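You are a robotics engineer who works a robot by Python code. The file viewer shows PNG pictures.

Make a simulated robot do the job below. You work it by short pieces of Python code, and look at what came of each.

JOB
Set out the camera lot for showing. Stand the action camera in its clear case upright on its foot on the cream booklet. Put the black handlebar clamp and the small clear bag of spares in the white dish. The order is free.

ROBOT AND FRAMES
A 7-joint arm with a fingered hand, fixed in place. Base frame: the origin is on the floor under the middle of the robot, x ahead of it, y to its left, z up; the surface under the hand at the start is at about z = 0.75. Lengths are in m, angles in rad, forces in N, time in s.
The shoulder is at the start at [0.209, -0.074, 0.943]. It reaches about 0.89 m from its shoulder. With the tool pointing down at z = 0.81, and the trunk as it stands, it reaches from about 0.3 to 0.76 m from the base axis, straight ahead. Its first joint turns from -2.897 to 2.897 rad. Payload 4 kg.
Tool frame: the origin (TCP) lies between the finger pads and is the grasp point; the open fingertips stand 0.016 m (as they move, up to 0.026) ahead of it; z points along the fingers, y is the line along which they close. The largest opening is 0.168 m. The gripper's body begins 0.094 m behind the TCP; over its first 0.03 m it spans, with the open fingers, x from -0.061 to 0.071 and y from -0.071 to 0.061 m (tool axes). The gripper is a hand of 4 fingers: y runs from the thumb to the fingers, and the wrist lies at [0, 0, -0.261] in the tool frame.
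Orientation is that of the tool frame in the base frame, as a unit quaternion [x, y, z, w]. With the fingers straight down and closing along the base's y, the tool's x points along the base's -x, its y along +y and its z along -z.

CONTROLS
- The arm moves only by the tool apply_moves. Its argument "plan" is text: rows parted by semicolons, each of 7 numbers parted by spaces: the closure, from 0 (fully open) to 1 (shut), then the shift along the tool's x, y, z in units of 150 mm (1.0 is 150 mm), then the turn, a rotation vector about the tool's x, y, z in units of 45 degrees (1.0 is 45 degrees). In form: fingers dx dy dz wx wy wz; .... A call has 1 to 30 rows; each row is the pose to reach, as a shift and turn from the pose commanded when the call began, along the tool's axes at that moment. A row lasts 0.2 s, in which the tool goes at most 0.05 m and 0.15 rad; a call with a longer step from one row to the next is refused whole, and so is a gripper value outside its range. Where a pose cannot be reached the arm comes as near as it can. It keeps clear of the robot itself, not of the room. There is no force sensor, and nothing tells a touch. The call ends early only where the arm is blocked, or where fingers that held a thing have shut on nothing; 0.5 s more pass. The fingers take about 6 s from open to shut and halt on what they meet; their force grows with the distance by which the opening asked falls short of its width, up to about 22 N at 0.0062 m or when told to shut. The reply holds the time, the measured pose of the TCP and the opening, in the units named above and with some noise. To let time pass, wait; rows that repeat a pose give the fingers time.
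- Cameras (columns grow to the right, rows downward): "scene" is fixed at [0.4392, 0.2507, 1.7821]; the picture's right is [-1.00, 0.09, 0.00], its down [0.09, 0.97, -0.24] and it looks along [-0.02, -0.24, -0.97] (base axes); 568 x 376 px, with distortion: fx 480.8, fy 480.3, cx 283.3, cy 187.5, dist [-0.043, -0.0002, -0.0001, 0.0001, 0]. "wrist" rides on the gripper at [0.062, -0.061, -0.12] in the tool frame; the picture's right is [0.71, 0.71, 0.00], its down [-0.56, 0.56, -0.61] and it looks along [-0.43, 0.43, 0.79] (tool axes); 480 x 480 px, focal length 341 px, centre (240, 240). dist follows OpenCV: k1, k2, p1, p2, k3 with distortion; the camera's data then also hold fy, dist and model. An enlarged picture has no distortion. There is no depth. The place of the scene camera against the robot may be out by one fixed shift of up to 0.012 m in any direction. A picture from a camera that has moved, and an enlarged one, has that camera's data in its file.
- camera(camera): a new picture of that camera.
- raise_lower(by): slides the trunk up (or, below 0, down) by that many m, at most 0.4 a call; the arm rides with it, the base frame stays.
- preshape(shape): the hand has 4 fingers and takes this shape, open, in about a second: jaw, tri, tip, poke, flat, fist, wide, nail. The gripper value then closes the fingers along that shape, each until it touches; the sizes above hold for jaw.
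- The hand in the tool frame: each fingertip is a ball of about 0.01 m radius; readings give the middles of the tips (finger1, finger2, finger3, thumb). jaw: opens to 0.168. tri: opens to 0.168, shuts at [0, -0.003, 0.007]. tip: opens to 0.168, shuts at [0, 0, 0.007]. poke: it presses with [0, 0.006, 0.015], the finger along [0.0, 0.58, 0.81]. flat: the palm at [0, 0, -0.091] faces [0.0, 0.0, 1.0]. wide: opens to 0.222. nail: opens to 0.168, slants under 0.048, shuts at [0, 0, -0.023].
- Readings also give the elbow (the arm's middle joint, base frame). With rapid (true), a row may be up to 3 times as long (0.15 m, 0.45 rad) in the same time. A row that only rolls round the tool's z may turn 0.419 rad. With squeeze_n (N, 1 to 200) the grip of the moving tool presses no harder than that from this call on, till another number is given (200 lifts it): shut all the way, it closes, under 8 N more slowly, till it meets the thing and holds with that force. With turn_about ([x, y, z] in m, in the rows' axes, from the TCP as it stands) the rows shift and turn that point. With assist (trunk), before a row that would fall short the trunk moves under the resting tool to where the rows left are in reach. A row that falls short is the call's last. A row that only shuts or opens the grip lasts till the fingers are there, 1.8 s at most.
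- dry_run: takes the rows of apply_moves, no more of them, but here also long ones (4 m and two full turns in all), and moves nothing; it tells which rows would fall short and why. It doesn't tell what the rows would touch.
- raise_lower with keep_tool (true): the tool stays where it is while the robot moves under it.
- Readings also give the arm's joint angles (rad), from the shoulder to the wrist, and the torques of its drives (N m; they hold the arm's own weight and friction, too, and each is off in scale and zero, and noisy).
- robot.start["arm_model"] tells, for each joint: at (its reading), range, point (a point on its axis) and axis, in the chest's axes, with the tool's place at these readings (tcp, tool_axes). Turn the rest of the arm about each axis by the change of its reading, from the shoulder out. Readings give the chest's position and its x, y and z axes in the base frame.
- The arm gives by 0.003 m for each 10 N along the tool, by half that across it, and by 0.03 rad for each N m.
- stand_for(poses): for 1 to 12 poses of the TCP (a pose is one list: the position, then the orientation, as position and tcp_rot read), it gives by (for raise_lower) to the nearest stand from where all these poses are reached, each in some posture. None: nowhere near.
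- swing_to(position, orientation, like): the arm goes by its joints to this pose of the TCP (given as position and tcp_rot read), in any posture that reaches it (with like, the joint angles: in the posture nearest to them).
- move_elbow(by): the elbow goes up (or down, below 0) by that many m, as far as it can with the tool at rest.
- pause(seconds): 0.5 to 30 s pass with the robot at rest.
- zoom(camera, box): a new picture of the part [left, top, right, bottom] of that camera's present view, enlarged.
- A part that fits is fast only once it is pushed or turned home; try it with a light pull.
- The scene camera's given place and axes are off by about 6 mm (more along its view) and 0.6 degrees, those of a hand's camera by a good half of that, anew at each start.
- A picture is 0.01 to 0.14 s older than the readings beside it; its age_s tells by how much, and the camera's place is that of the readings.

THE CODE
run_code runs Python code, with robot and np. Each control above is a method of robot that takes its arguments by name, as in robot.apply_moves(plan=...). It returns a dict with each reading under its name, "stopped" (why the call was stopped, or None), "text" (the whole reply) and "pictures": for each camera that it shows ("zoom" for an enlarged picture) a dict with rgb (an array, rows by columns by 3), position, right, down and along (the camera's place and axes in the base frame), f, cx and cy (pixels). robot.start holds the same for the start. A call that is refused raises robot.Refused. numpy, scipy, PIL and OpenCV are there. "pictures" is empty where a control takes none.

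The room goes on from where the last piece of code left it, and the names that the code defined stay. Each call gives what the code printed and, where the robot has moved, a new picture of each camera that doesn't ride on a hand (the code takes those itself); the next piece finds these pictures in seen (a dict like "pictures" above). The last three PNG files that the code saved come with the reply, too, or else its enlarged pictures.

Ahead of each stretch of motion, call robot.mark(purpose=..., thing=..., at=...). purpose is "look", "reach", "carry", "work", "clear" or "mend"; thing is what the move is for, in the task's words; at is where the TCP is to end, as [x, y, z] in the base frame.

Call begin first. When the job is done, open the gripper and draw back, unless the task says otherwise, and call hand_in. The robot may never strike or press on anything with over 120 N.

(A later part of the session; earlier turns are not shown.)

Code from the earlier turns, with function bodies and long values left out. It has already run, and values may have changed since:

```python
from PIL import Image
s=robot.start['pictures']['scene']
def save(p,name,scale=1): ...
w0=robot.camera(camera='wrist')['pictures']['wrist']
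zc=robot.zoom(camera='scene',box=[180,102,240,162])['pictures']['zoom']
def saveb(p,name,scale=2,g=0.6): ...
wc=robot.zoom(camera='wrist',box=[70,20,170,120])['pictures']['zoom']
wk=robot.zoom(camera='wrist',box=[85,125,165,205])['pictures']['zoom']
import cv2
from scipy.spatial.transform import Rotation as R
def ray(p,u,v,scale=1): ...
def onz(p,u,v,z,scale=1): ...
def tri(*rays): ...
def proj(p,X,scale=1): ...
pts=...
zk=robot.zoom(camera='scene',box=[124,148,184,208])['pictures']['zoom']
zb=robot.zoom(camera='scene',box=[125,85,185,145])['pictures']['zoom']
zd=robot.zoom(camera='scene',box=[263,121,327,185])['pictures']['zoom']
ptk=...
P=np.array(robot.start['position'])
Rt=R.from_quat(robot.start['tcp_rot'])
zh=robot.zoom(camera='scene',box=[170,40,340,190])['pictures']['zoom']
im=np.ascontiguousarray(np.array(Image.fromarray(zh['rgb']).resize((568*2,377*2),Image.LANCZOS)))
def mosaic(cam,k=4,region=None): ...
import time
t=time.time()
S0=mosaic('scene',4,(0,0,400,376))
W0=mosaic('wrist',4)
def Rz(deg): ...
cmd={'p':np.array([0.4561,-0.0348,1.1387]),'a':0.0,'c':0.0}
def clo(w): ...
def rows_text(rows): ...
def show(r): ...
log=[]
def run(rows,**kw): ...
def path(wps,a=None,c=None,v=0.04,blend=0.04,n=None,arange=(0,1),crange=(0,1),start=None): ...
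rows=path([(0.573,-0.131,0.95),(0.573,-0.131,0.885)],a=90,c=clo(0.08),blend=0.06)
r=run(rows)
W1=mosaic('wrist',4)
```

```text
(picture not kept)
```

```python
from scipy.optimize import least_squares
for p in (zc,zk,zb,zd,S0,s): p['view']='S'
for p in (wc,wk,W0,w0): p['view']='W0'
W1['view']='W1'
obs={}
def add(k,p,uv,sc=1): obs.setdefault(k,[]).append((p,np.array(uv,float)/sc))
for k,(a,b) in pts.items():
    if k!='screw': add(k,zc,a,2)
    add(k,wc,b,2)
add('screw',zc,(635,181),2) if False else None
for k,(a,b) in ptk.items():
    if 'knob' not in k: add(k,zk,a,2);add(k,wk,b,2)
for k,uv in {'latch front -y':(780,724),'latch front +y':(938,572),'latch back +y':(1094,719),'latch back -y':(937,854),'shutter':(1047,560),'prong -y':(778,405),'prong +y':(882,288),'mid tip -y':(819,366),'mid tip +y':(851,331),'screw':(709,624),'screw2':(867,453),
 'ring c':(1715,636),'screw tip -y':(1583,629),'screw tip +y':(1744,509),'gap -y':(1657,675),'gap +y':(1772,600)}.items(): add(k,W1,uv)
for k,a,b in [('bag a',(491,230),(1049,1125)),('bag b',(741,299),(975,991)),('bag c',(654,533),(1170,927))]: add(k,zb,a,2);add(k,W1,b)
for k,a,b in [('orange',(682,991),(914,1026)),('line a',(1121,975),(1408,687)),('V top',(799,1234),(1215,1117)),('roof',(888,1100),(1220,977)),('T foot',(911,945),(1117,829)),('purple a',(150,1224),(659,1315)),('green c',(603,1423),(1155,1298)),('bk2',(1182,876),(1417,506))]: add(k,S0,a);add(k,W0,b)
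for k,a,b in [('leaf',(530,203),(794,1397))]: add(k,S0,a);add(k,W1,b)
cal={}
def corr(p,cal_=None):
    c=cal_ or cal
    M=np.array([p['right'],p['down'],p['along']],float).T
    U,_,Vt=np.linalg.svd(M);M=U@Vt
    pos=np.array(p['position'],float)
    key='S' if p['view']=='S' else 'HE'
    x=c[key];pos=pos+M@x[:3];M=M@R.from_rotvec(x[3:]).as_matrix()
    if p['view']!='S' and p['view'] in c:
        x=c[p['view']];pos=pos+x[:3];M=R.from_rotvec(x[3:]).as_matrix()@M
    q=dict(p);q.update(position=pos,right=M[:,0],down=M[:,1],along=M[:,2]);return q
same_z=[['latch front -y','latch front +y','latch back +y','latch back -y'],['orange','line a','V top','roof','T foot'],['gap -y','gap +y','ring c']]
def BA(verbose=True):
    global cal,XP
    keys=[k for k in obs if len({o[0]['view'] for o in obs[k]})>1]
    views=['S','HE']+sorted({o[0]['view'] for k in keys for o in obs[k]}-{'S'})
    X0=np.array([tri(*[ray(p,*uv) for p,uv in obs[k]])[0] for k in keys])
    sig={v:np.r_[[0.0005]*3,[0.001]*3] for v in views};sig['S']=np.r_[0.006,0.006,0.008,[0.007]*3];sig['HE']=np.r_[0.002,0.002,0.003,[0.004]*3]
    def res(x):
        c={v:x[6*i:6*i+6] for i,v in enumerate(views)};X=x[6*len(views):].reshape(-1,3);out=[c[v]/sig[v] for v in views];cache={}
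        for k,Xi in zip(keys,X):
            for p,uv in obs[k]:
                if id(p) not in cache: cache[id(p)]=corr(p,c)
                out.append((proj(cache[id(p)],Xi)-uv)/p['f']/(0.0006 if p['view']=='S' else 0.0012))
        for g in same_z:
            zz=np.array([X[keys.index(k)][2] for k in g if k in keys]);out.append((zz-zz.mean())/0.0007)
        return np.concatenate(out)
    sol=least_squares(res,np.r_[np.zeros(6*len(views)),X0.ravel()],loss='soft_l1',x_scale=0.001)
    cal={v:sol.x[6*i:6*i+6] for i,v in enumerate(views)};X=sol.x[6*len(views):].reshape(-1,3);XP=dict(zip(keys,X))
    sd=np.sqrt(np.diag(np.linalg.inv(sol.jac.T@sol.jac)))[6*len(views):].reshape(-1,3)
    print('cost',sol.cost,{v:cal[v].round(4) for v in cal})
    if verbose:
        for k,Xi,e in zip(keys,X,sd): print(k,Xi.round(4),e.round(4),[round(float(np.linalg.norm(proj(corr(p),Xi)-uv)/p['f']*1000),1) for p,uv in obs[k]])
BA()
S1=mosaic('scene',4,(110,60,260,200));S1['view']='S'
im=np.ascontiguousarray(S1['rgb'].copy());q=corr(S1)
for t in r['fingertips']:
    X=np.array(r['position'])+R.from_quat(r['tcp_rot']).apply(t);u=proj(q,X);rr=0.01*q['f']/((X-q['position'])@q['along'])
    cv2.circle(im,tuple(int(a) for a in u),int(rr),(255,0,0),1)
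saveb({'rgb':im[240:800,440:1040]},'S1.png',2,0.7)
```

```text
cost 10.418881154528448 {'S': array([ 0.0004,  0.0021,  0.0015,  0.0036, -0.0002,  0.0034]), 'HE': array([-0.0027,  0.0014,  0.0018, -0.0021,  0.003 ,  0.0003]), 'W0': array([ 0.0001,  0.0001,  0.    ,  0.0001,  0.    , -0.0004]), 'W1': array([-0.0001, -0.0001, -0.    ,  0.    , -0.    ,  0.0005])}
latch front -y [ 0.5607 -0.1556  0.8289] [0.0009 0.0009 0.0035] [0.2, 0.6, 0.3]
latch front +y [ 0.5609 -0.1237  0.8286] [0.0009 0.0009 0.0035] [0.2, 1.4, 0.6]
latch back +y [ 0.5921 -0.1236  0.8285] [0.0011 0.0009 0.0035] [0.3, 0.7, 0.1]
latch back -y [ 0.5923 -0.1558  0.8286] [0.001  0.0009 0.0035] [0.2, 0.3, 0.1]
shutter [ 0.5694 -0.112   0.8304] [0.0011 0.0009 0.0039] [0.2, 0.3, 0.3]
prong -y [ 0.5405 -0.1428  0.7578] [0.0009 0.001  0.004 ] [0.6, 0.2, 0.5]
prong +y [ 0.5407 -0.1167  0.7565] [0.0009 0.0009 0.0041] [0.2, 0.6, 0.4]
mid tip -y [ 0.5416 -0.134   0.7537] [0.0009 0.001  0.004 ] [0.2, 0.4, 0.3]
mid tip +y [ 0.5418 -0.1261  0.7527] [0.0009 0.0009 0.0041] [0.4, 0.2, 0.4]
screw [ 0.5479 -0.1601  0.8084] [0.0009 0.0009 0.0036] [0.3, 0.2]
screw2 [ 0.5477 -0.1246  0.8076] [0.0009 0.0009 0.0039] [0.3, 0.4, 0.4]
ring c [ 0.6912 -0.0486  0.765 ] [0.0016 0.0013 0.0038] [0.1, 0.6, 0.3]
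screw tip -y [ 0.6766 -0.0651  0.7586] [0.0016 0.0012 0.004 ] [0.3, 0.2, 0.2]
screw tip +y [ 0.6767 -0.0326  0.758 ] [0.0016 0.0012 0.0039] [0.1, 0.2, 0.1]
gap -y [ 0.6913 -0.06    0.7647] [0.0016 0.0012 0.0038] [0.3, 0.5, 0.6]
gap +y [ 0.6917 -0.0377  0.7652] [0.0016 0.0013 0.0038] [0.5, 0.6, 0.4]
bag a [ 0.7054 -0.2308  0.7543] [0.0019 0.0018 0.0041] [0.1, 0.2]
bag b [ 0.6596 -0.2123  0.7554] [0.0017 0.0018 0.0043] [0.0, 0.0]
bag c [ 0.677  -0.1675  0.7564] [0.0017 0.0014 0.0041] [0.1, 0.1]
orange [0.6404 0.1248 0.8777] [0.0018 0.0018 0.0039] [0.3, 0.7]
line a [0.4346 0.1371 0.8775] [0.0013 0.0017 0.0039] [0.2, 0.4]
V top [0.5916 0.2406 0.8776] [0.0019 0.0024 0.004 ] [0.1, 0.2]
roof [0.5469 0.185  0.8782] [0.0017 0.0021 0.004 ] [0.6, 2.2]
T foot [0.5318 0.1132 0.8773] [0.0014 0.0016 0.0039] [0.3, 0.7]
purple a [0.9167 0.2047 0.8151] [0.0033 0.0026 0.0043] [0.2, 0.5]
green c [0.6837 0.3142 0.8731] [0.0026 0.0028 0.0042] [0.4, 1.3]
bk2 [0.4013 0.0925 0.8746] [0.0012 0.0015 0.0041] [0.3, 0.5]
leaf [ 0.7391 -0.3696  0.7514] [0.0021 0.0027 0.0041] [0.5, 0.7]
at 5 s; pictures: S1.png
```

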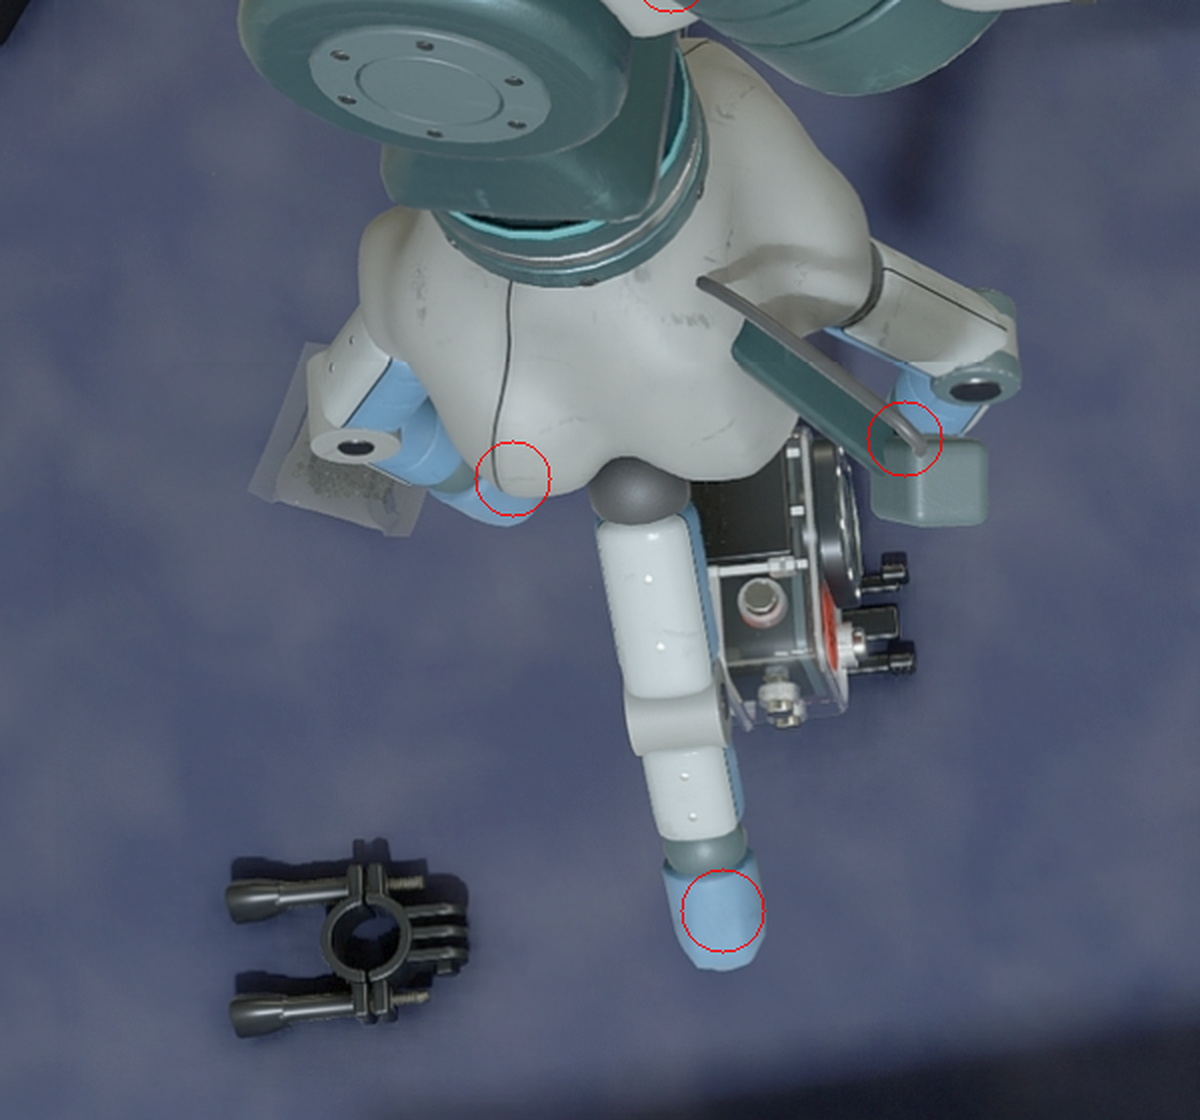

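```python
def onax(p,uv,ax,val,sc=1):
    o,d=ray(corr(p),*uv,sc);return (o+d*(val-o[ax])/d[ax]).round(4)
for n,uv in {'top scr -y':(744,605),'top scr +y':(812,535),'low side +y':(872,423),'low +y':(830,451)}.items(): print(n,onax(W1,uv,0,0.5477))
def T(*o): return tri(*[ray(corr(p),*uv,sc) for p,uv,sc in o])
print('front button',T((W1,(930,350),1),(wc,(727,483),2),(zc,(672,482),2)))
print('side button',T((W1,(1163,370),1),(wc,(752,772),2),(zc,(540,590),2)))
print('sticker',T((W1,(978,404),1),(wc,(684,562),2)))
print('hook bottom',onax(W1,(1088,688),0,0.5922),onax(zc,(374,380),0,0.5922,2))
print('back bulge',T((W1,(1224,540),1),(wc,(595,866),2),(zc,(388,517),2)))
print('case -y corner',T((W1,(728,695),1),(wc,(272,262),2),(zc,(582,150),2)))
print('case +y corner',T((W1,(1060,365),1),(wc,(735,672),2),(zc,(605,520),2)))
print('case +y low corner',T((W1,(1042,290),1),(wc,(808,600),2),(zc,(642,590),2)))
```

```text
top scr -y [ 0.5477 -0.1497  0.8185]
top scr +y [ 0.5477 -0.135   0.8192]
low side +y [ 0.5477 -0.1244  0.7942]
low +y [ 0.5477 -0.1348  0.7839]
front button (array([ 0.5473, -0.1114,  0.7908]), array([0.0002, 0.0005, 0.0005]))
side button (array([ 0.569 , -0.088 ,  0.8067]), array([0.0001, 0.0002, 0.0002]))
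sticker (array([ 0.5547, -0.1095,  0.8049]), array([0.0001, 0.0001]))
hook bottom [ 0.5922 -0.1237  0.8186] [ 0.5922 -0.1215  0.8249]
back bulge (array([ 0.5898, -0.0966,  0.8195]), array([0.0018, 0.0012, 0.003 ]))
case -y corner (array([ 0.5555, -0.1619,  0.8202]), array([0.0009, 0.0011, 0.0003]))
case +y corner (array([ 0.5565, -0.0966,  0.8157]), array([0.0003, 0.0009, 0.0006]))
case +y low corner (array([ 0.5549, -0.0955,  0.7809]), array([0.0002, 0.0003, 0.0004]))
at 5 s; pictures: none, as the robot has not moved
```

```python
G=np.array([0.5695,-0.133,0.815])
robot.mark(purpose='reach',thing='action camera in its clear case',at=G.tolist())
rows=path([G],c=clo(0.058),v=0.02)
rows+=[(G,90,1.0)]
r=run(rows,squeeze_n=15)
W2=mosaic('wrist',4,(120,120,360,360));W2['view']='W2';saveb({'rgb':W2['rgb'][480:1440,480:1440]},'W2.png',1,0.7)
saveb(robot.camera(camera='wrist')['pictures']['wrist'],'w.png',2,0.7)
saveb(robot.zoom(camera='scene',box=[160,85,260,175])['pictures']['zoom'],'z.png',2,0.7)
```

```text
{'stopped': None, 'time_s': 7.5, 'position': [0.5691, -0.1323, 0.8145], 'tcp_rot': [0.707, 0.707, 0.002, 0.0], 'gripper_width': 0.043, 'fingertips': [[0.1146, 0.0008, -0.003], [0.0001, 0.0304, 0.0065], [-0.1145, -0.0002, -0.0044], [-0.0001, -0.0292, 0.0061]], 'joint angles': [0.422, -0.241, 0.394, 1.96, -0.003, 0.784, -0.18], 'joint torques': [0.29, 0.25, -12.42, -5.58, -0.06, 0.06, 0.04], 'elbow': [0.3441, -0.0904, 1.2531]}
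cmd {'p': array([ 0.5695, -0.133 ,  0.815 ]), 'a': 90, 'c': 1.0} err [-0.0004  0.0007 -0.0005]
at 8 s; pictures: scene, W2.png, w.png, z.png
```

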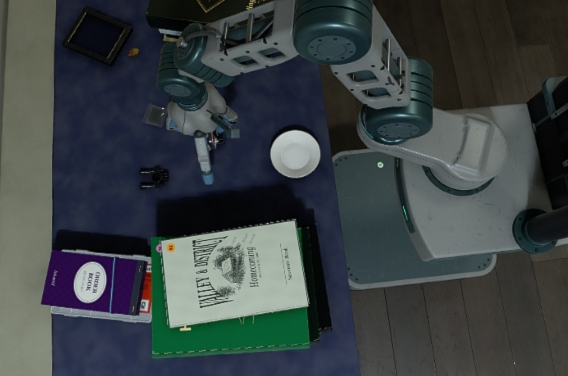

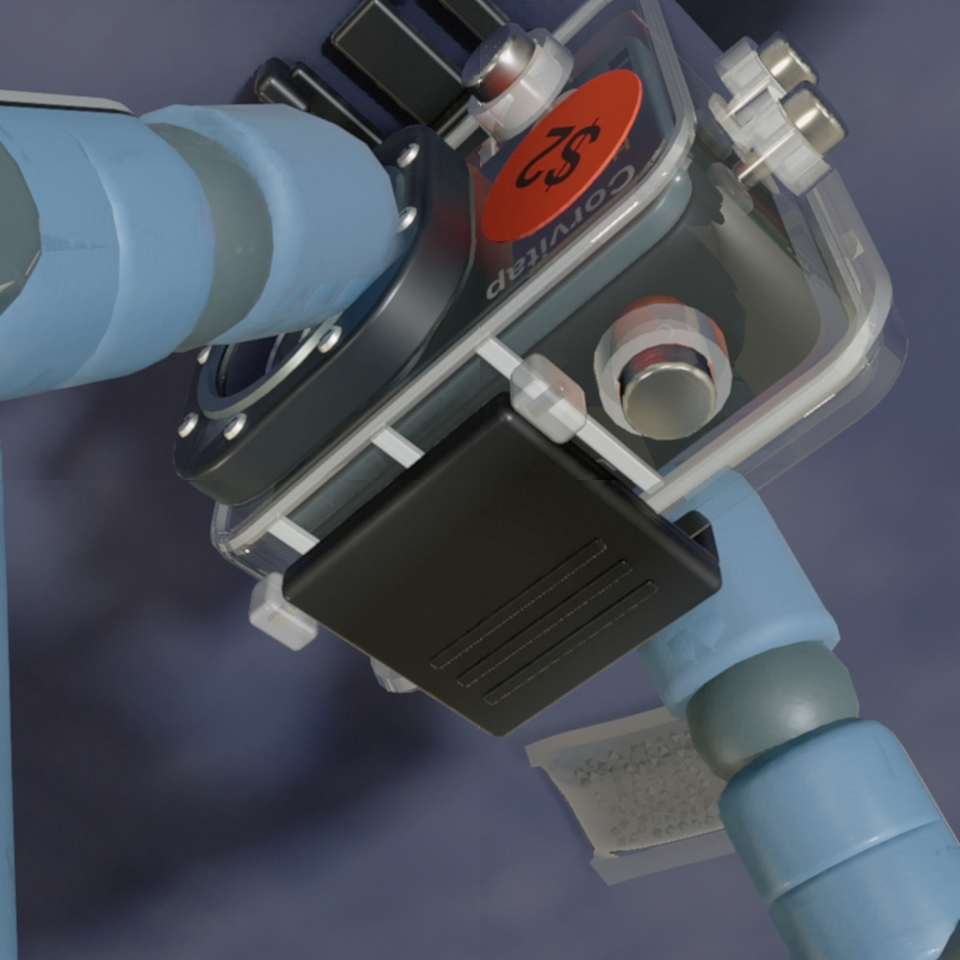

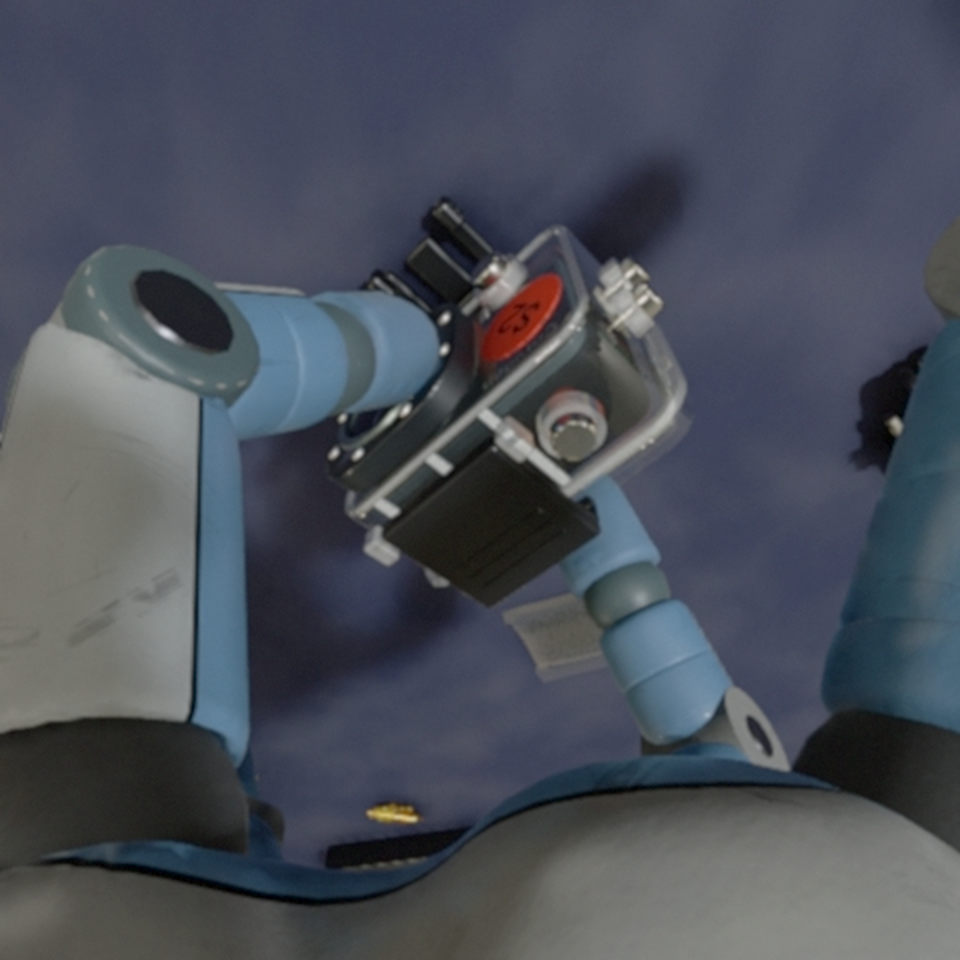

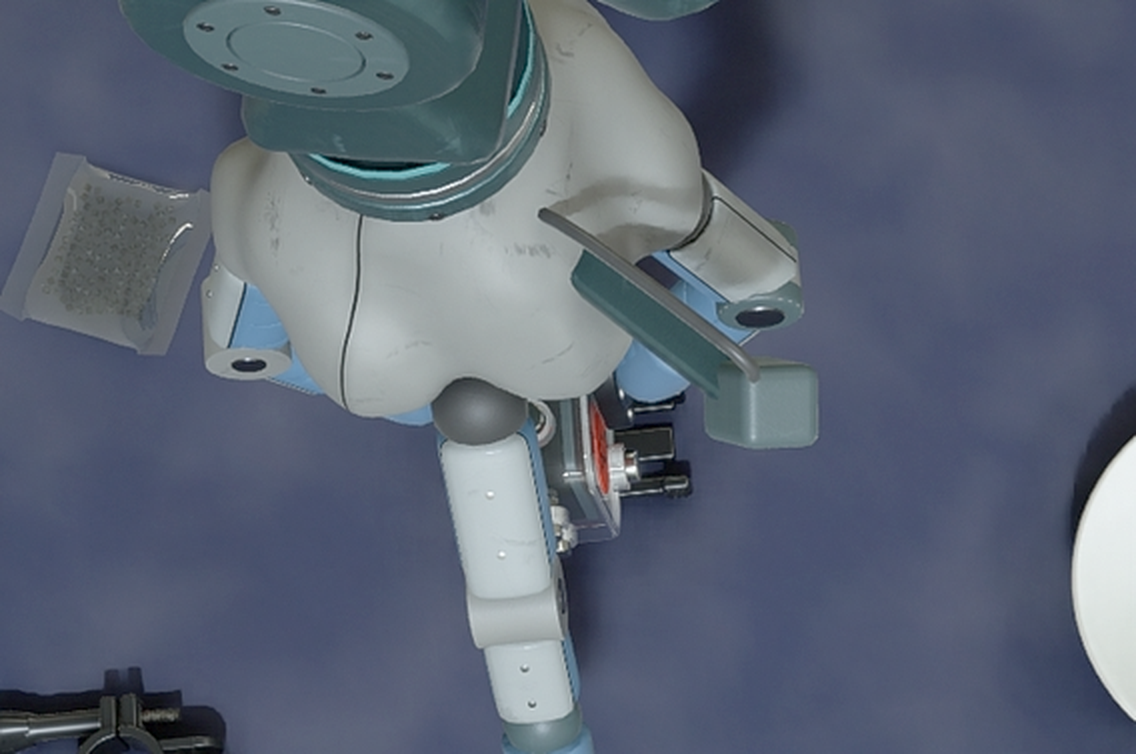

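```python
B=np.array([0.53,0.183,0.943])
robot.mark(purpose='carry',thing='action camera in its clear case',at=B.tolist())
rows=path([(G[0],G[1],1.0),(B[0],B[1],1.0),(B[0],B[1],0.963)],v=0.035,blend=0.09)
print(len(rows),robot.dry_run(plan=rows_text(rows))['text'])
r=run(rows)
W3=mosaic('wrist',4);W3['view']='W3';saveb(W3,'W3.png',1,0.8)
saveb({'rgb':W3['rgb'][480:1440,480:1440]},'W3c.png',1,0.7)
z3=robot.zoom(camera='scene',box=[180,225,280,315])['pictures']['zoom'];z3['view']='S';saveb(z3,'z.png',2,0.7)
```

```text
19 every row is in reach
fingertips at the last pose, as now bent (base frame): [[0.53, 0.296, 0.967], [0.56, 0.183, 0.957], [0.53, 0.069, 0.967], [0.501, 0.183, 0.957]]
{'stopped': None, 'time_s': 11.8, 'position': [0.5311, 0.1843, 0.9637], 'tcp_rot': [0.707, 0.707, 0.0, -0.001], 'gripper_width': 0.043, 'fingertips': [[0.0968, -0.0002, 0.0051], [0.0001, 0.0304, 0.0065], [-0.0981, -0.0002, 0.0053], [-0.0001, -0.0292, 0.0061]], 'joint angles': [-0.108, -0.387, 0.106, 1.784, -0.005, 1.25, 0.501], 'joint torques': [0.74, 0.5, -10.36, -6.66, -0.15, -0.02, 0.02], 'elbow': [0.2832, 0.0473, 1.2793]}
cmd {'p': array([0.53 , 0.183, 0.963]), 'a': 90.0, 'c': 1.0} err [0.0011 0.0013 0.0007]
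at 12 s; pictures: scene, W3.png, W3c.png, z.png
```

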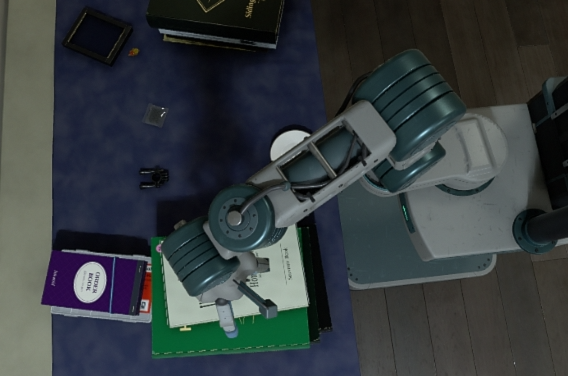

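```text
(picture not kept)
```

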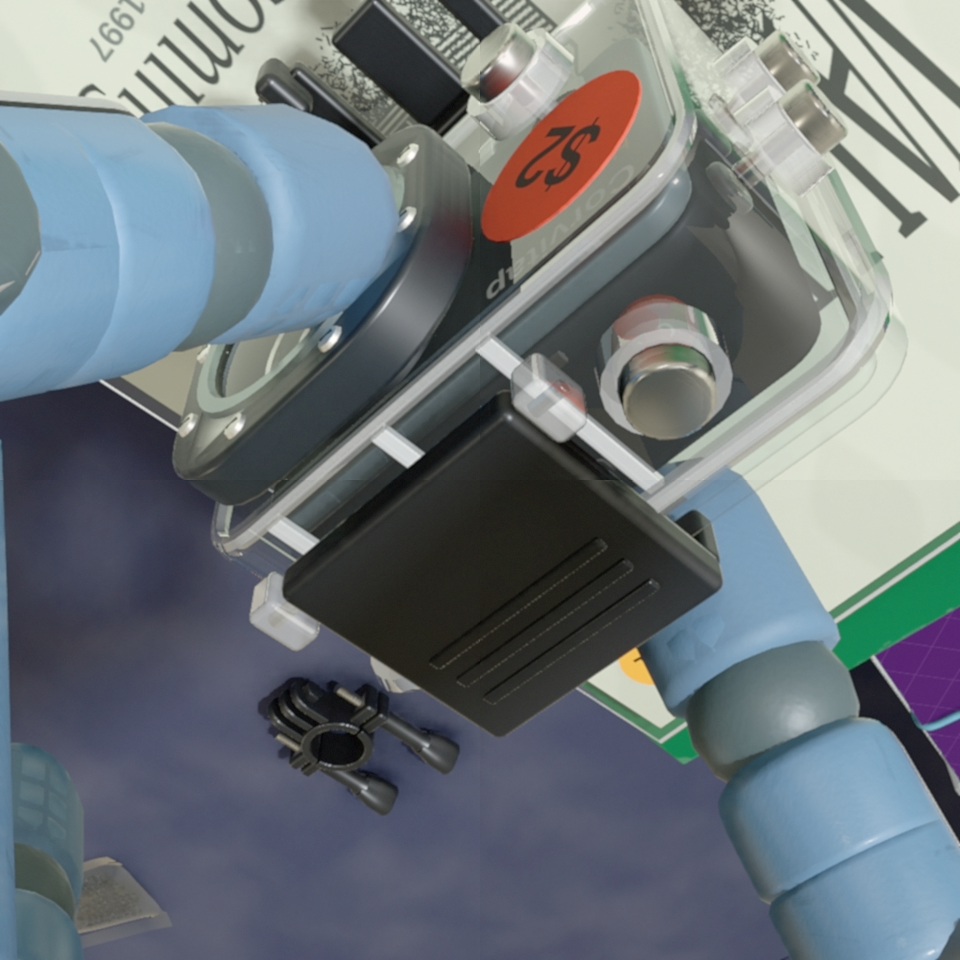

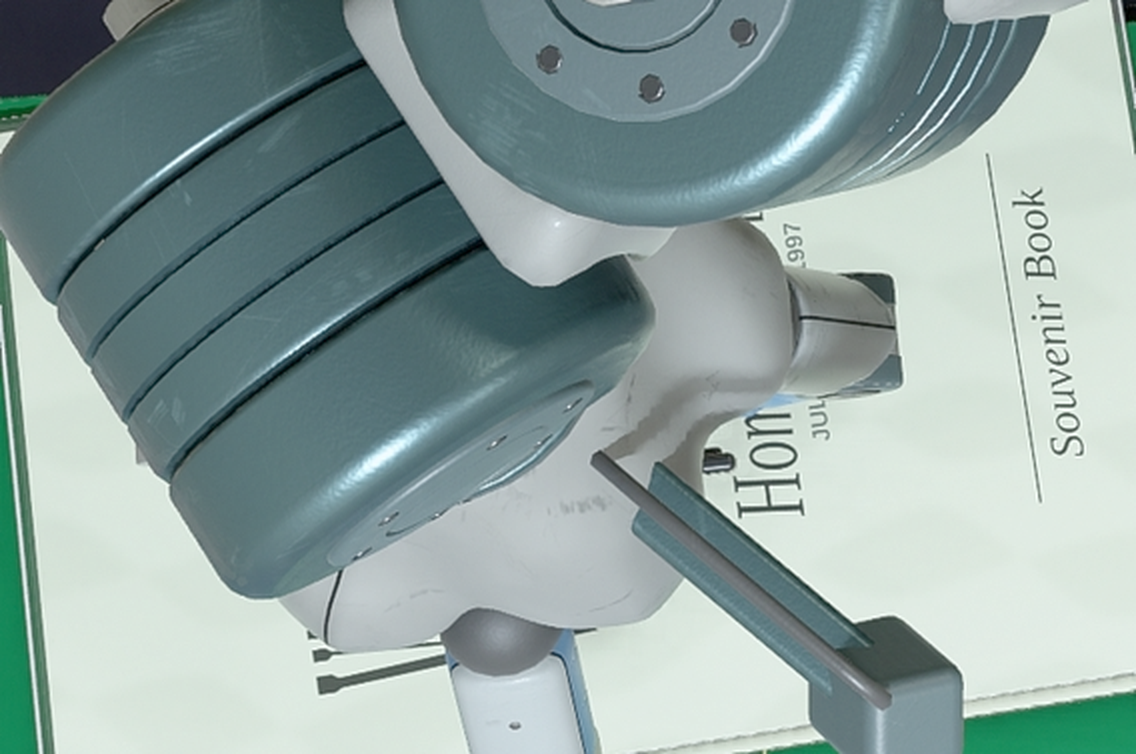

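```python
add('line a',W3,(263,366));add('V top',W3,(1490,627));add('ring c',W3,(818,1225));add('purple a',W3,(1550,1418))
add('V foot',S0,(932,1204));add('V foot',W0,(1333,1022));add('V foot',W3,(1219,365))
add('H foot',z3,(803,512),2);add('H foot',W0,(1410,918));add('H foot',W3,(876,215))
add('H top',z3,(739,515),2);add('H top',W0,(1383,939));add('H top',W3,(946,302))
add('screw tip -y',W3,(760,1218));add('screw tip +y',W3,(815,1167))
add('bag b',W2,(525+480,745+480));add('bag a',W2,(610+480,885+480))
same_z[1]+=['V foot','H foot','H top']
BA()
print('prong now',T((W3,(898,432),1),(z3,(717,461),2)))
for k,uv in {'latch front -y':(284,592),'latch back +y':(722,582),'latch back -y':(498,737),'shutter':(668,401),'mid tip -y':(331,40),'screw':(188,426)}.items(): print(k,(proj(corr(W2),XP[k])-480).round(0),uv)
```

```text
cost 278.15936307726025 {'S': array([-0.0003,  0.0009,  0.0078,  0.0041, -0.0002,  0.0085]), 'HE': array([-0.0031,  0.0016,  0.0011, -0.0016,  0.0016,  0.0031]), 'W0': array([ 0.0001,  0.0001, -0.0001,  0.0003,  0.0002, -0.0024]), 'W1': array([-0.0002, -0.0013,  0.0001, -0.0004, -0.0001, -0.0003]), 'W2': array([ 0.0004,  0.0002,  0.0001,  0.0001, -0.0003,  0.0003]), 'W3': array([-0.0002,  0.0002, -0.0001,  0.0002,  0.0004,  0.0016])}
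latch front -y [ 0.5595 -0.1565  0.8307] [0.0008 0.0008 0.0033] [0.4, 0.6, 0.3]
latch front +y [ 0.5598 -0.1248  0.8304] [0.0008 0.0008 0.0033] [0.3, 1.2, 0.7]
latch back +y [ 0.5909 -0.1249  0.8303] [0.0009 0.0008 0.0033] [0.2, 0.5, 0.1]
latch back -y [ 0.5909 -0.1569  0.8304] [0.0009 0.0008 0.0033] [0.2, 0.2, 0.1]
shutter [ 0.5683 -0.1132  0.8324] [0.0009 0.0008 0.0036] [0.1, 0.3, 0.2]
prong -y [ 0.5394 -0.1438  0.7597] [0.0008 0.0009 0.0038] [0.6, 0.1, 0.4]
prong +y [ 0.5398 -0.1178  0.7586] [0.0008 0.0008 0.0039] [0.2, 0.4, 0.3]
mid tip -y [ 0.5406 -0.135   0.7557] [0.0008 0.0009 0.0039] [0.2, 0.5, 0.4]
mid tip +y [ 0.5409 -0.1272  0.7548] [0.0008 0.0009 0.0039] [0.4, 0.3, 0.4]
screw [ 0.5468 -0.161   0.8101] [0.0008 0.0009 0.0035] [0.3, 0.2]
screw2 [ 0.5467 -0.1256  0.8095] [0.0009 0.0009 0.0037] [0.3, 0.5, 0.4]
ring c [ 0.6897 -0.0506  0.7672] [0.001  0.0008 0.0033] [0.5, 0.9, 0.3, 0.6]
screw tip -y [ 0.6751 -0.067   0.761 ] [0.0012 0.0008 0.0035] [0.4, 0.2, 0.5, 3.7]
screw tip +y [ 0.6748 -0.0347  0.7608] [0.001  0.0008 0.0034] [0.2, 0.8, 0.1, 1.5]
gap -y [ 0.6896 -0.062   0.7671] [0.0011 0.0009 0.0034] [0.2, 0.9, 0.6]
gap +y [ 0.69   -0.0399  0.7676] [0.0011 0.0009 0.0034] [0.6, 1.0, 0.2]
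bag a [ 0.7026 -0.2315  0.7573] [0.0014 0.0014 0.0035] [0.2, 0.6, 0.3]
bag b [ 0.6579 -0.2138  0.7565] [0.0014 0.0015 0.0037] [0.2, 1.0, 0.5]
bag c [ 0.6747 -0.1687  0.7591] [0.0014 0.0012 0.0038] [0.0, 0.0]
orange [0.6394 0.1217 0.8808] [0.001  0.001  0.0033] [0.4, 0.8]
line a [0.4354 0.135  0.8806] [0.001  0.0009 0.0032] [0.2, 0.4, 0.0]
V top [0.5916 0.2359 0.8812] [0.0011 0.0011 0.0033] [1.0, 0.7, 0.9]
roof [0.5471 0.1819 0.8813] [0.0011 0.0012 0.0033] [0.6, 2.2]
T foot [0.5317 0.1108 0.8804] [0.0009 0.0009 0.0033] [0.4, 0.9]
purple a [0.9011 0.164  0.8451] [0.0022 0.0024 0.0036] [41.3, 38.7, 181.7]
green c [0.6832 0.3091 0.8765] [0.0015 0.0015 0.0036] [0.3, 1.1]
bk2 [0.4021 0.091  0.8774] [0.001  0.0009 0.0034] [0.0, 0.0]
leaf [ 0.7356 -0.3696  0.7539] [0.0016 0.0021 0.0037] [0.3, 0.4]
V foot [0.5307 0.2299 0.8804] [0.001  0.001  0.0033] [0.3, 0.8, 0.5]
H foot [0.4837 0.2096 0.8807] [0.001  0.001  0.0033] [0.6, 1.6, 0.5]
H top [0.4975 0.2087 0.8811] [0.001  0.001  0.0033] [0.4, 4.3, 0.4]
prong now (array([0.4997, 0.198 , 0.9083]), array([0.0002, 0.0002]))
latch front -y [286. 589.] (284, 592)
latch back +y [721. 583.] (722, 582)
latch back -y [498. 734.] (498, 737)
shutter [668. 401.] (668, 401)
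mid tip -y [341.  45.] (331, 40)
screw [191. 425.] (188, 426)
at 12 s; pictures: none, as the robot has not moved
```

```python
obs['purple a']=obs['purple a'][:2]
add('purple b',S0,(197,1005));add('purple b',W3,(1550,1418));add('purple b',W0,(508,1193))
obs['H top']=[o for o in obs['H top'] if o[0]['view']!='W0']
obs['screw tip -y']=obs['screw tip -y'][:3]
BA()
print('prong now',T((W3,(898,432),1),(z3,(717,461),2)))
# cloth height from its pattern: sweep a plane between two views
def ortho(p,z,x0,x1,y0,y1,res=0.0005):
    q=corr(p);xs,ys=np.meshgrid(np.arange(x0,x1,res),np.arange(y0,y1,res))
    V=np.stack([xs,ys,np.full_like(xs,z)],-1)-q['position'];d=V@q['along']
    return cv2.remap(np.ascontiguousarray(p['rgb']),(V@q['right']/d*q['f']+q['cx']).astype(np.float32),(V@q['down']/d*q['f']+q['cy']).astype(np.float32),cv2.INTER_LINEAR)
def sweep(p1,p2,box,zs,s1=2,s2=14,res=0.0005):
    out=[]
    for z in zs:
        f=[]
        for p in (p1,p2):
            g=np.log(ortho(p,z,*box,res).astype(np.float32).mean(-1)+5);g=cv2.GaussianBlur(g,(0,0),s1)-cv2.GaussianBlur(g,(0,0),s2);f.append((g-g.mean())/g.std())
        out.append((f[0]*f[1]).mean())
    return round(zs[int(np.argmax(out))],4),round(float(max(out)),2)
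zs=np.arange(0.735,0.765,0.0005)
print('cloth',sweep(S0,W1,(0.53,0.65,-0.075,-0.02),zs),sweep(W0,W1,(0.53,0.65,-0.075,-0.03),zs),sweep(S0,W1,(0.67,0.76,-0.15,-0.09),zs),sweep(S0,W3,(0.77,0.88,-0.2,-0.06),zs),sweep(W1,W3,(0.77,0.86,-0.17,-0.09),zs),sweep(S0,W1,(0.69,0.78,-0.33,-0.26),zs))
zs=np.arange(0.87,0.89,0.0002)
print('book',sweep(S0,W3,(0.47,0.50,0.185,0.215),zs,1,6),sweep(W0,W3,(0.47,0.50,0.185,0.215),zs,1,6))
```

```text
cost 22.03127681578943 {'S': array([-0.0008,  0.0003,  0.0068,  0.0034,  0.0005,  0.0078]), 'HE': array([-0.003 ,  0.0014,  0.0011, -0.002 ,  0.0016,  0.003 ]), 'W0': array([ 0.0001,  0.0001, -0.0001,  0.0003,  0.0001, -0.0018]), 'W1': array([-0.0002, -0.0013,  0.0002, -0.0003,  0.    , -0.0001]), 'W2': array([ 0.0004,  0.0003,  0.0001,  0.0001, -0.0003,  0.0004]), 'W3': array([-0.0002,  0.0002, -0.0001,  0.0001,  0.0003,  0.0007])}
latch front -y [ 0.5595 -0.1564  0.8306] [0.0008 0.0008 0.0032] [0.3, 0.6, 0.2]
latch front +y [ 0.5598 -0.1247  0.8303] [0.0008 0.0008 0.0032] [0.2, 1.2, 0.6]
latch back +y [ 0.5909 -0.1247  0.8302] [0.0008 0.0008 0.0032] [0.2, 0.5, 0.1]
latch back -y [ 0.591  -0.1567  0.8303] [0.0008 0.0008 0.0032] [0.1, 0.1, 0.0]
shutter [ 0.5683 -0.113   0.8324] [0.0009 0.0008 0.0035] [0.2, 0.3, 0.2]
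prong -y [ 0.5394 -0.1436  0.7598] [0.0008 0.0009 0.0037] [0.6, 0.1, 0.4]
prong +y [ 0.5397 -0.1176  0.7587] [0.0008 0.0008 0.0038] [0.2, 0.4, 0.3]
mid tip -y [ 0.5406 -0.1348  0.7557] [0.0008 0.0009 0.0038] [0.2, 0.5, 0.4]
mid tip +y [ 0.5408 -0.127   0.7549] [0.0008 0.0009 0.0038] [0.4, 0.2, 0.5]
screw [ 0.5468 -0.1609  0.8101] [0.0008 0.0009 0.0034] [0.4, 0.2]
screw2 [ 0.5467 -0.1254  0.8095] [0.0008 0.0008 0.0036] [0.3, 0.5, 0.4]
ring c [ 0.6896 -0.0504  0.7674] [0.0009 0.0008 0.0032] [0.3, 0.9, 0.3, 0.2]
screw tip -y [ 0.6749 -0.0668  0.7611] [0.0012 0.0008 0.0034] [0.2, 0.4, 0.1]
screw tip +y [ 0.6747 -0.0345  0.761 ] [0.001  0.0008 0.0032] [0.3, 0.9, 0.1, 1.8]
gap -y [ 0.6896 -0.0618  0.7671] [0.001  0.0008 0.0032] [0.3, 0.9, 0.7]
gap +y [ 0.69   -0.0397  0.7676] [0.001  0.0008 0.0032] [0.5, 1.1, 0.2]
bag a [ 0.7026 -0.2313  0.7573] [0.0014 0.0013 0.0034] [0.1, 0.6, 0.3]
bag b [ 0.6579 -0.2136  0.7565] [0.0013 0.0014 0.0035] [0.2, 1.0, 0.5]
bag c [ 0.6748 -0.1685  0.759 ] [0.0014 0.0012 0.0036] [0.1, 0.1]
orange [0.6394 0.122  0.8807] [0.001  0.001  0.0031] [0.3, 0.6]
line a [0.4353 0.1351 0.8805] [0.0009 0.0009 0.0031] [0.2, 0.6, 0.2]
V top [0.5915 0.236  0.8813] [0.0011 0.0011 0.0032] [1.3, 1.2, 1.2]
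roof [0.547  0.1821 0.8812] [0.0011 0.0011 0.0032] [0.6, 2.5]
T foot [0.5316 0.111  0.8803] [0.0009 0.0009 0.0032] [0.4, 0.8]
purple a [0.9139 0.2001 0.8186] [0.0019 0.0015 0.0037] [0.1, 0.4]
green c [0.6832 0.3096 0.8764] [0.0015 0.0014 0.0035] [0.4, 1.4]
bk2 [0.4019 0.0911 0.8773] [0.001  0.0009 0.0033] [0.0, 0.0]
leaf [ 0.7356 -0.3692  0.7541] [0.0016 0.0021 0.0036] [0.3, 0.5]
V foot [0.5307 0.23   0.8805] [0.001  0.001  0.0031] [0.1, 0.4, 0.2]
H foot [0.4836 0.2097 0.8806] [0.001  0.001  0.0031] [0.5, 1.0, 0.4]
H top [0.4976 0.2087 0.8807] [0.0009 0.001  0.0032] [0.2, 0.2]
purple b [0.8939 0.0955 0.8166] [0.0017 0.0013 0.0035] [0.2, 0.7, 2.3]
prong now (array([0.4995, 0.1982, 0.9088]), array([0.0002, 0.0002]))
cloth (np.float64(0.735), 0.16) (np.float64(0.735), 0.17) (np.float64(0.752), 0.86) (np.float64(0.752), 0.85) (np.float64(0.7465), 0.22) (np.float64(0.7505), 0.88)
book (np.float64(0.879), 0.96) (np.float64(0.8802), 0.99)
at 12 s; pictures: none, as the robot has not moved
```

```python
B=np.array([0.53,0.183,0.9425])
robot.mark(purpose='carry',thing='action camera in its clear case',at=B.tolist())
rows=[(np.array([B[0],B[1],z]),90,1.0) for z in (0.958,0.951,0.946,0.9438,0.9425)]
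r=run(rows)
W4=mosaic('wrist',4,(120,60,360,300));W4['view']='W4';saveb({'rgb':W4['rgb'][240:1200,480:1440]},'W4.png',1,0.8)
```

```text
{'stopped': None, 'time_s': 13.2, 'position': [0.5301, 0.1837, 0.9434], 'tcp_rot': [0.707, 0.707, 0.0, -0.001], 'gripper_width': 0.043, 'fingertips': [[0.0968, -0.0002, 0.0051], [0.0001, 0.0304, 0.0065], [-0.0981, -0.0002, 0.0053], [-0.0001, -0.0292, 0.0061]], 'joint angles': [-0.105, -0.393, 0.127, 1.833, -0.005, 1.182, 0.501], 'joint torques': [-0.11, 0.3, -10.11, -6.58, -0.06, -0.03, 0.07], 'elbow': [0.2872, 0.0505, 1.2766]}
cmd {'p': array([0.53  , 0.183 , 0.9425]), 'a': 90, 'c': 1.0} err [0.0001 0.0007 0.0009]
at 13 s; pictures: scene, W4.png
```

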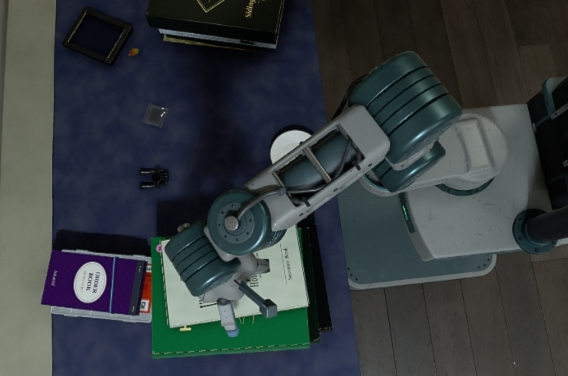

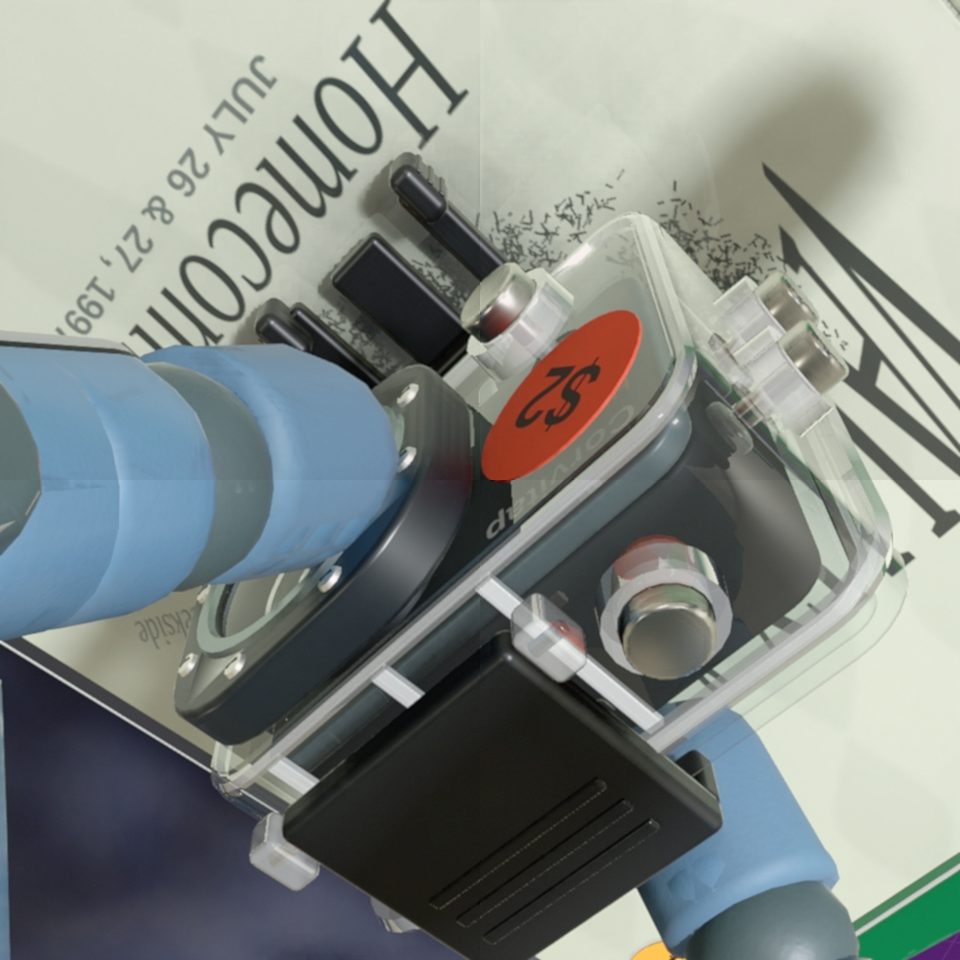

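```python
a=W2['rgb'][480:640,680:980].astype(float);b=W4['rgb'][480:640,680:980].astype(float)
a=np.clip(a/60,0,1)**0.8*255
Image.fromarray(np.vstack([a,b]).astype(np.uint8)).resize((1200,1280),Image.LANCZOS).save('cmp.png')
z4=robot.zoom(camera='scene',box=[225,250,285,310])['pictures']['zoom'];z4['view']='S';saveb(z4,'z.png',2,0.8)
print(W2['position'],W3['position'],W4['position'])
print('book',sweep(W3,W4,(0.47,0.497,0.205,0.215),np.arange(0.86,0.90,0.0005),1,6),sweep(W0,W4,(0.47,0.495,0.185,0.215),zs,1,6),sweep(S0,W4,(0.47,0.495,0.185,0.215),zs,1,6))
```

```text
[ 0.5066 -0.0724  0.9334] [0.4687 0.2438 1.0835] [0.4688 0.2459 1.0625]
book (np.float64(0.8765), -0.05) (np.float64(0.8778), 0.36) (np.float64(0.8844), 0.1)
at 13 s; pictures: cmp.png, z.png
```

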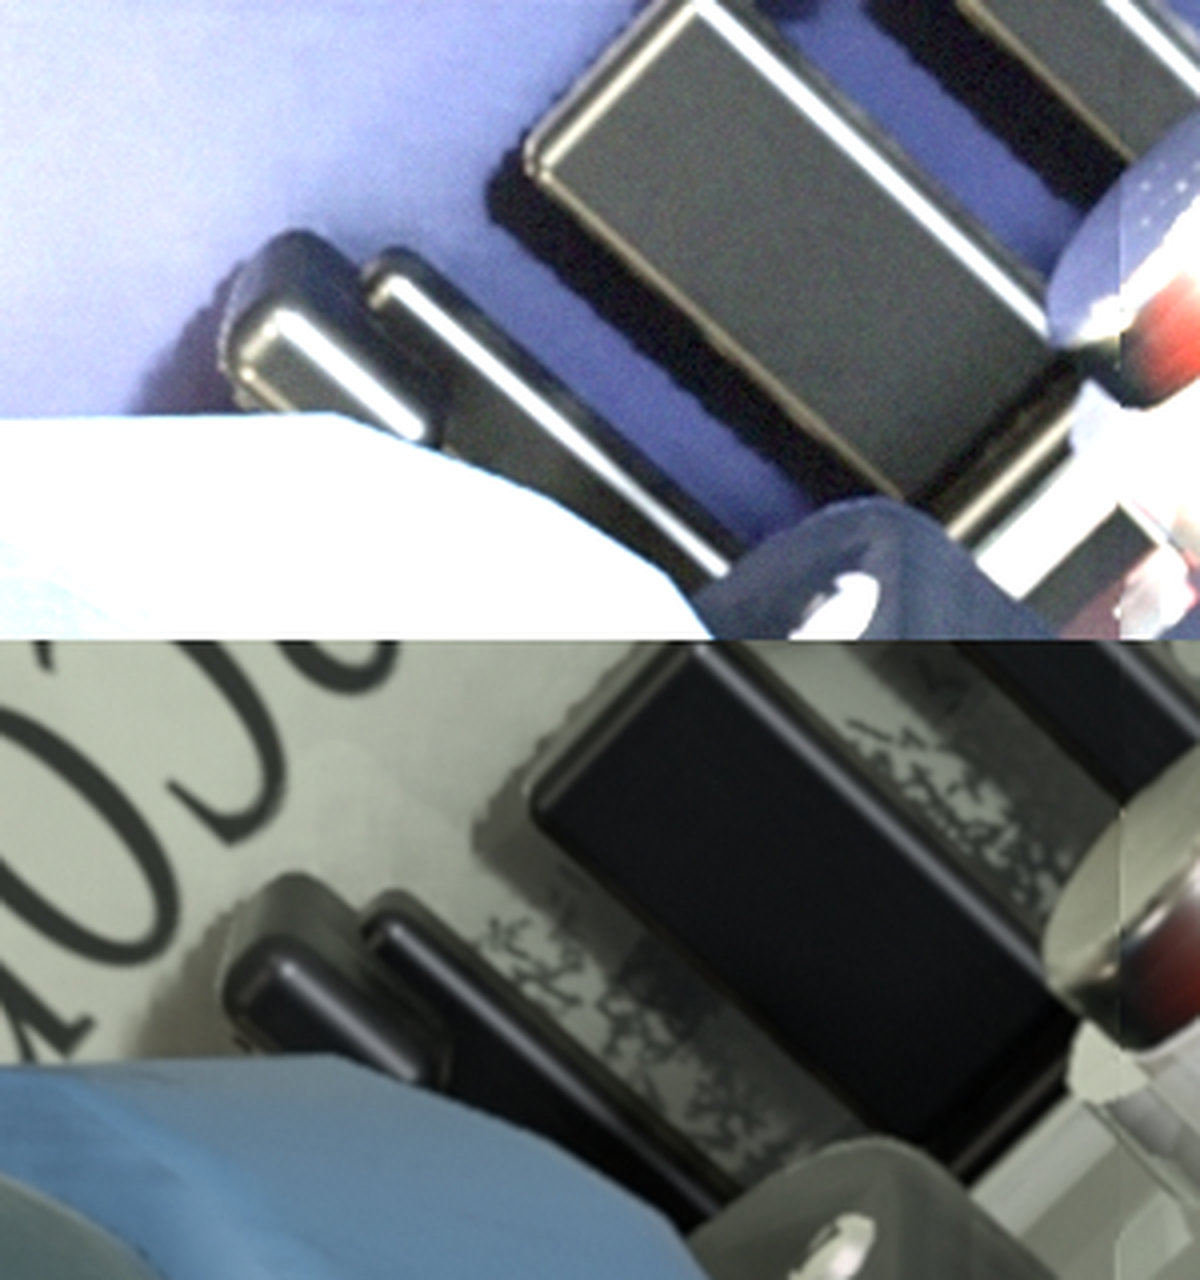

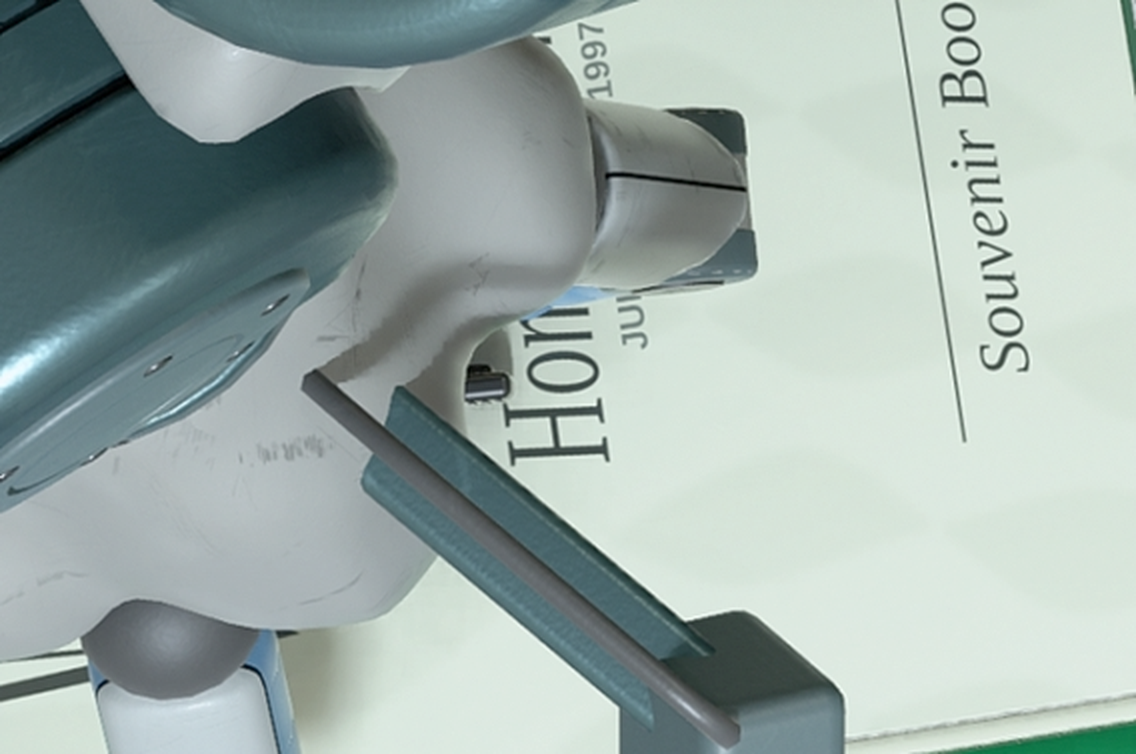

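```python
B=np.array([0.53,0.183,0.9408])
robot.mark(purpose='carry',thing='action camera in its clear case',at=B.tolist())
r=run([(B,90,1.0)])
robot.mark(purpose='clear',thing='action camera in its clear case',at=[0.53,0.183,1.0])
r=run([(B,90,clo(0.064))])
W5=mosaic('wrist',4,(120,60,360,300));W5['view']='W5';saveb({'rgb':W5['rgb'][240:1200,480:1440]},'W5.png',1,0.8)
```

```text
{'stopped': None, 'time_s': 13.7, 'position': [0.5309, 0.1824, 0.9406], 'tcp_rot': [0.707, 0.707, 0.0, -0.001], 'gripper_width': 0.043, 'fingertips': [[0.0968, -0.0002, 0.0051], [0.0001, 0.0304, 0.0065], [-0.0981, -0.0002, 0.0053], [-0.0001, -0.0292, 0.0061]], 'joint angles': [-0.103, -0.393, 0.127, 1.838, -0.005, 1.176, 0.499], 'joint torques': [0.43, 0.13, -10.25, -6.6, -0.08, 0.01, 0.04], 'elbow': [0.2872, 0.0505, 1.2766]}
cmd {'p': array([0.53  , 0.183 , 0.9408]), 'a': 90, 'c': 1.0} err [ 0.0009 -0.0006 -0.0002]
{'stopped': None, 'time_s': 15.0, 'position': [0.531, 0.1826, 0.9405], 'tcp_rot': [0.707, 0.707, 0.0, -0.001], 'gripper_width': 0.0645, 'fingertips': [[0.1212, -0.0007, -0.0107], [-0.0003, 0.0408, 0.0059], [-0.1218, -0.0009, -0.0107], [0.0002, -0.0411, 0.0059]], 'joint angles': [-0.103, -0.393, 0.127, 1.84, -0.005, 1.175, 0.499], 'joint torques': [0.33, 0.25, -9.67, -6.3, -0.06, 0.03, 0.04], 'elbow': [0.2872, 0.0505, 1.2766]}
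cmd {'p': array([0.53  , 0.183 , 0.9408]), 'a': 90, 'c': 0.6190476190476191} err [ 0.001  -0.0004 -0.0003]
at 15 s; pictures: scene, W5.png
```

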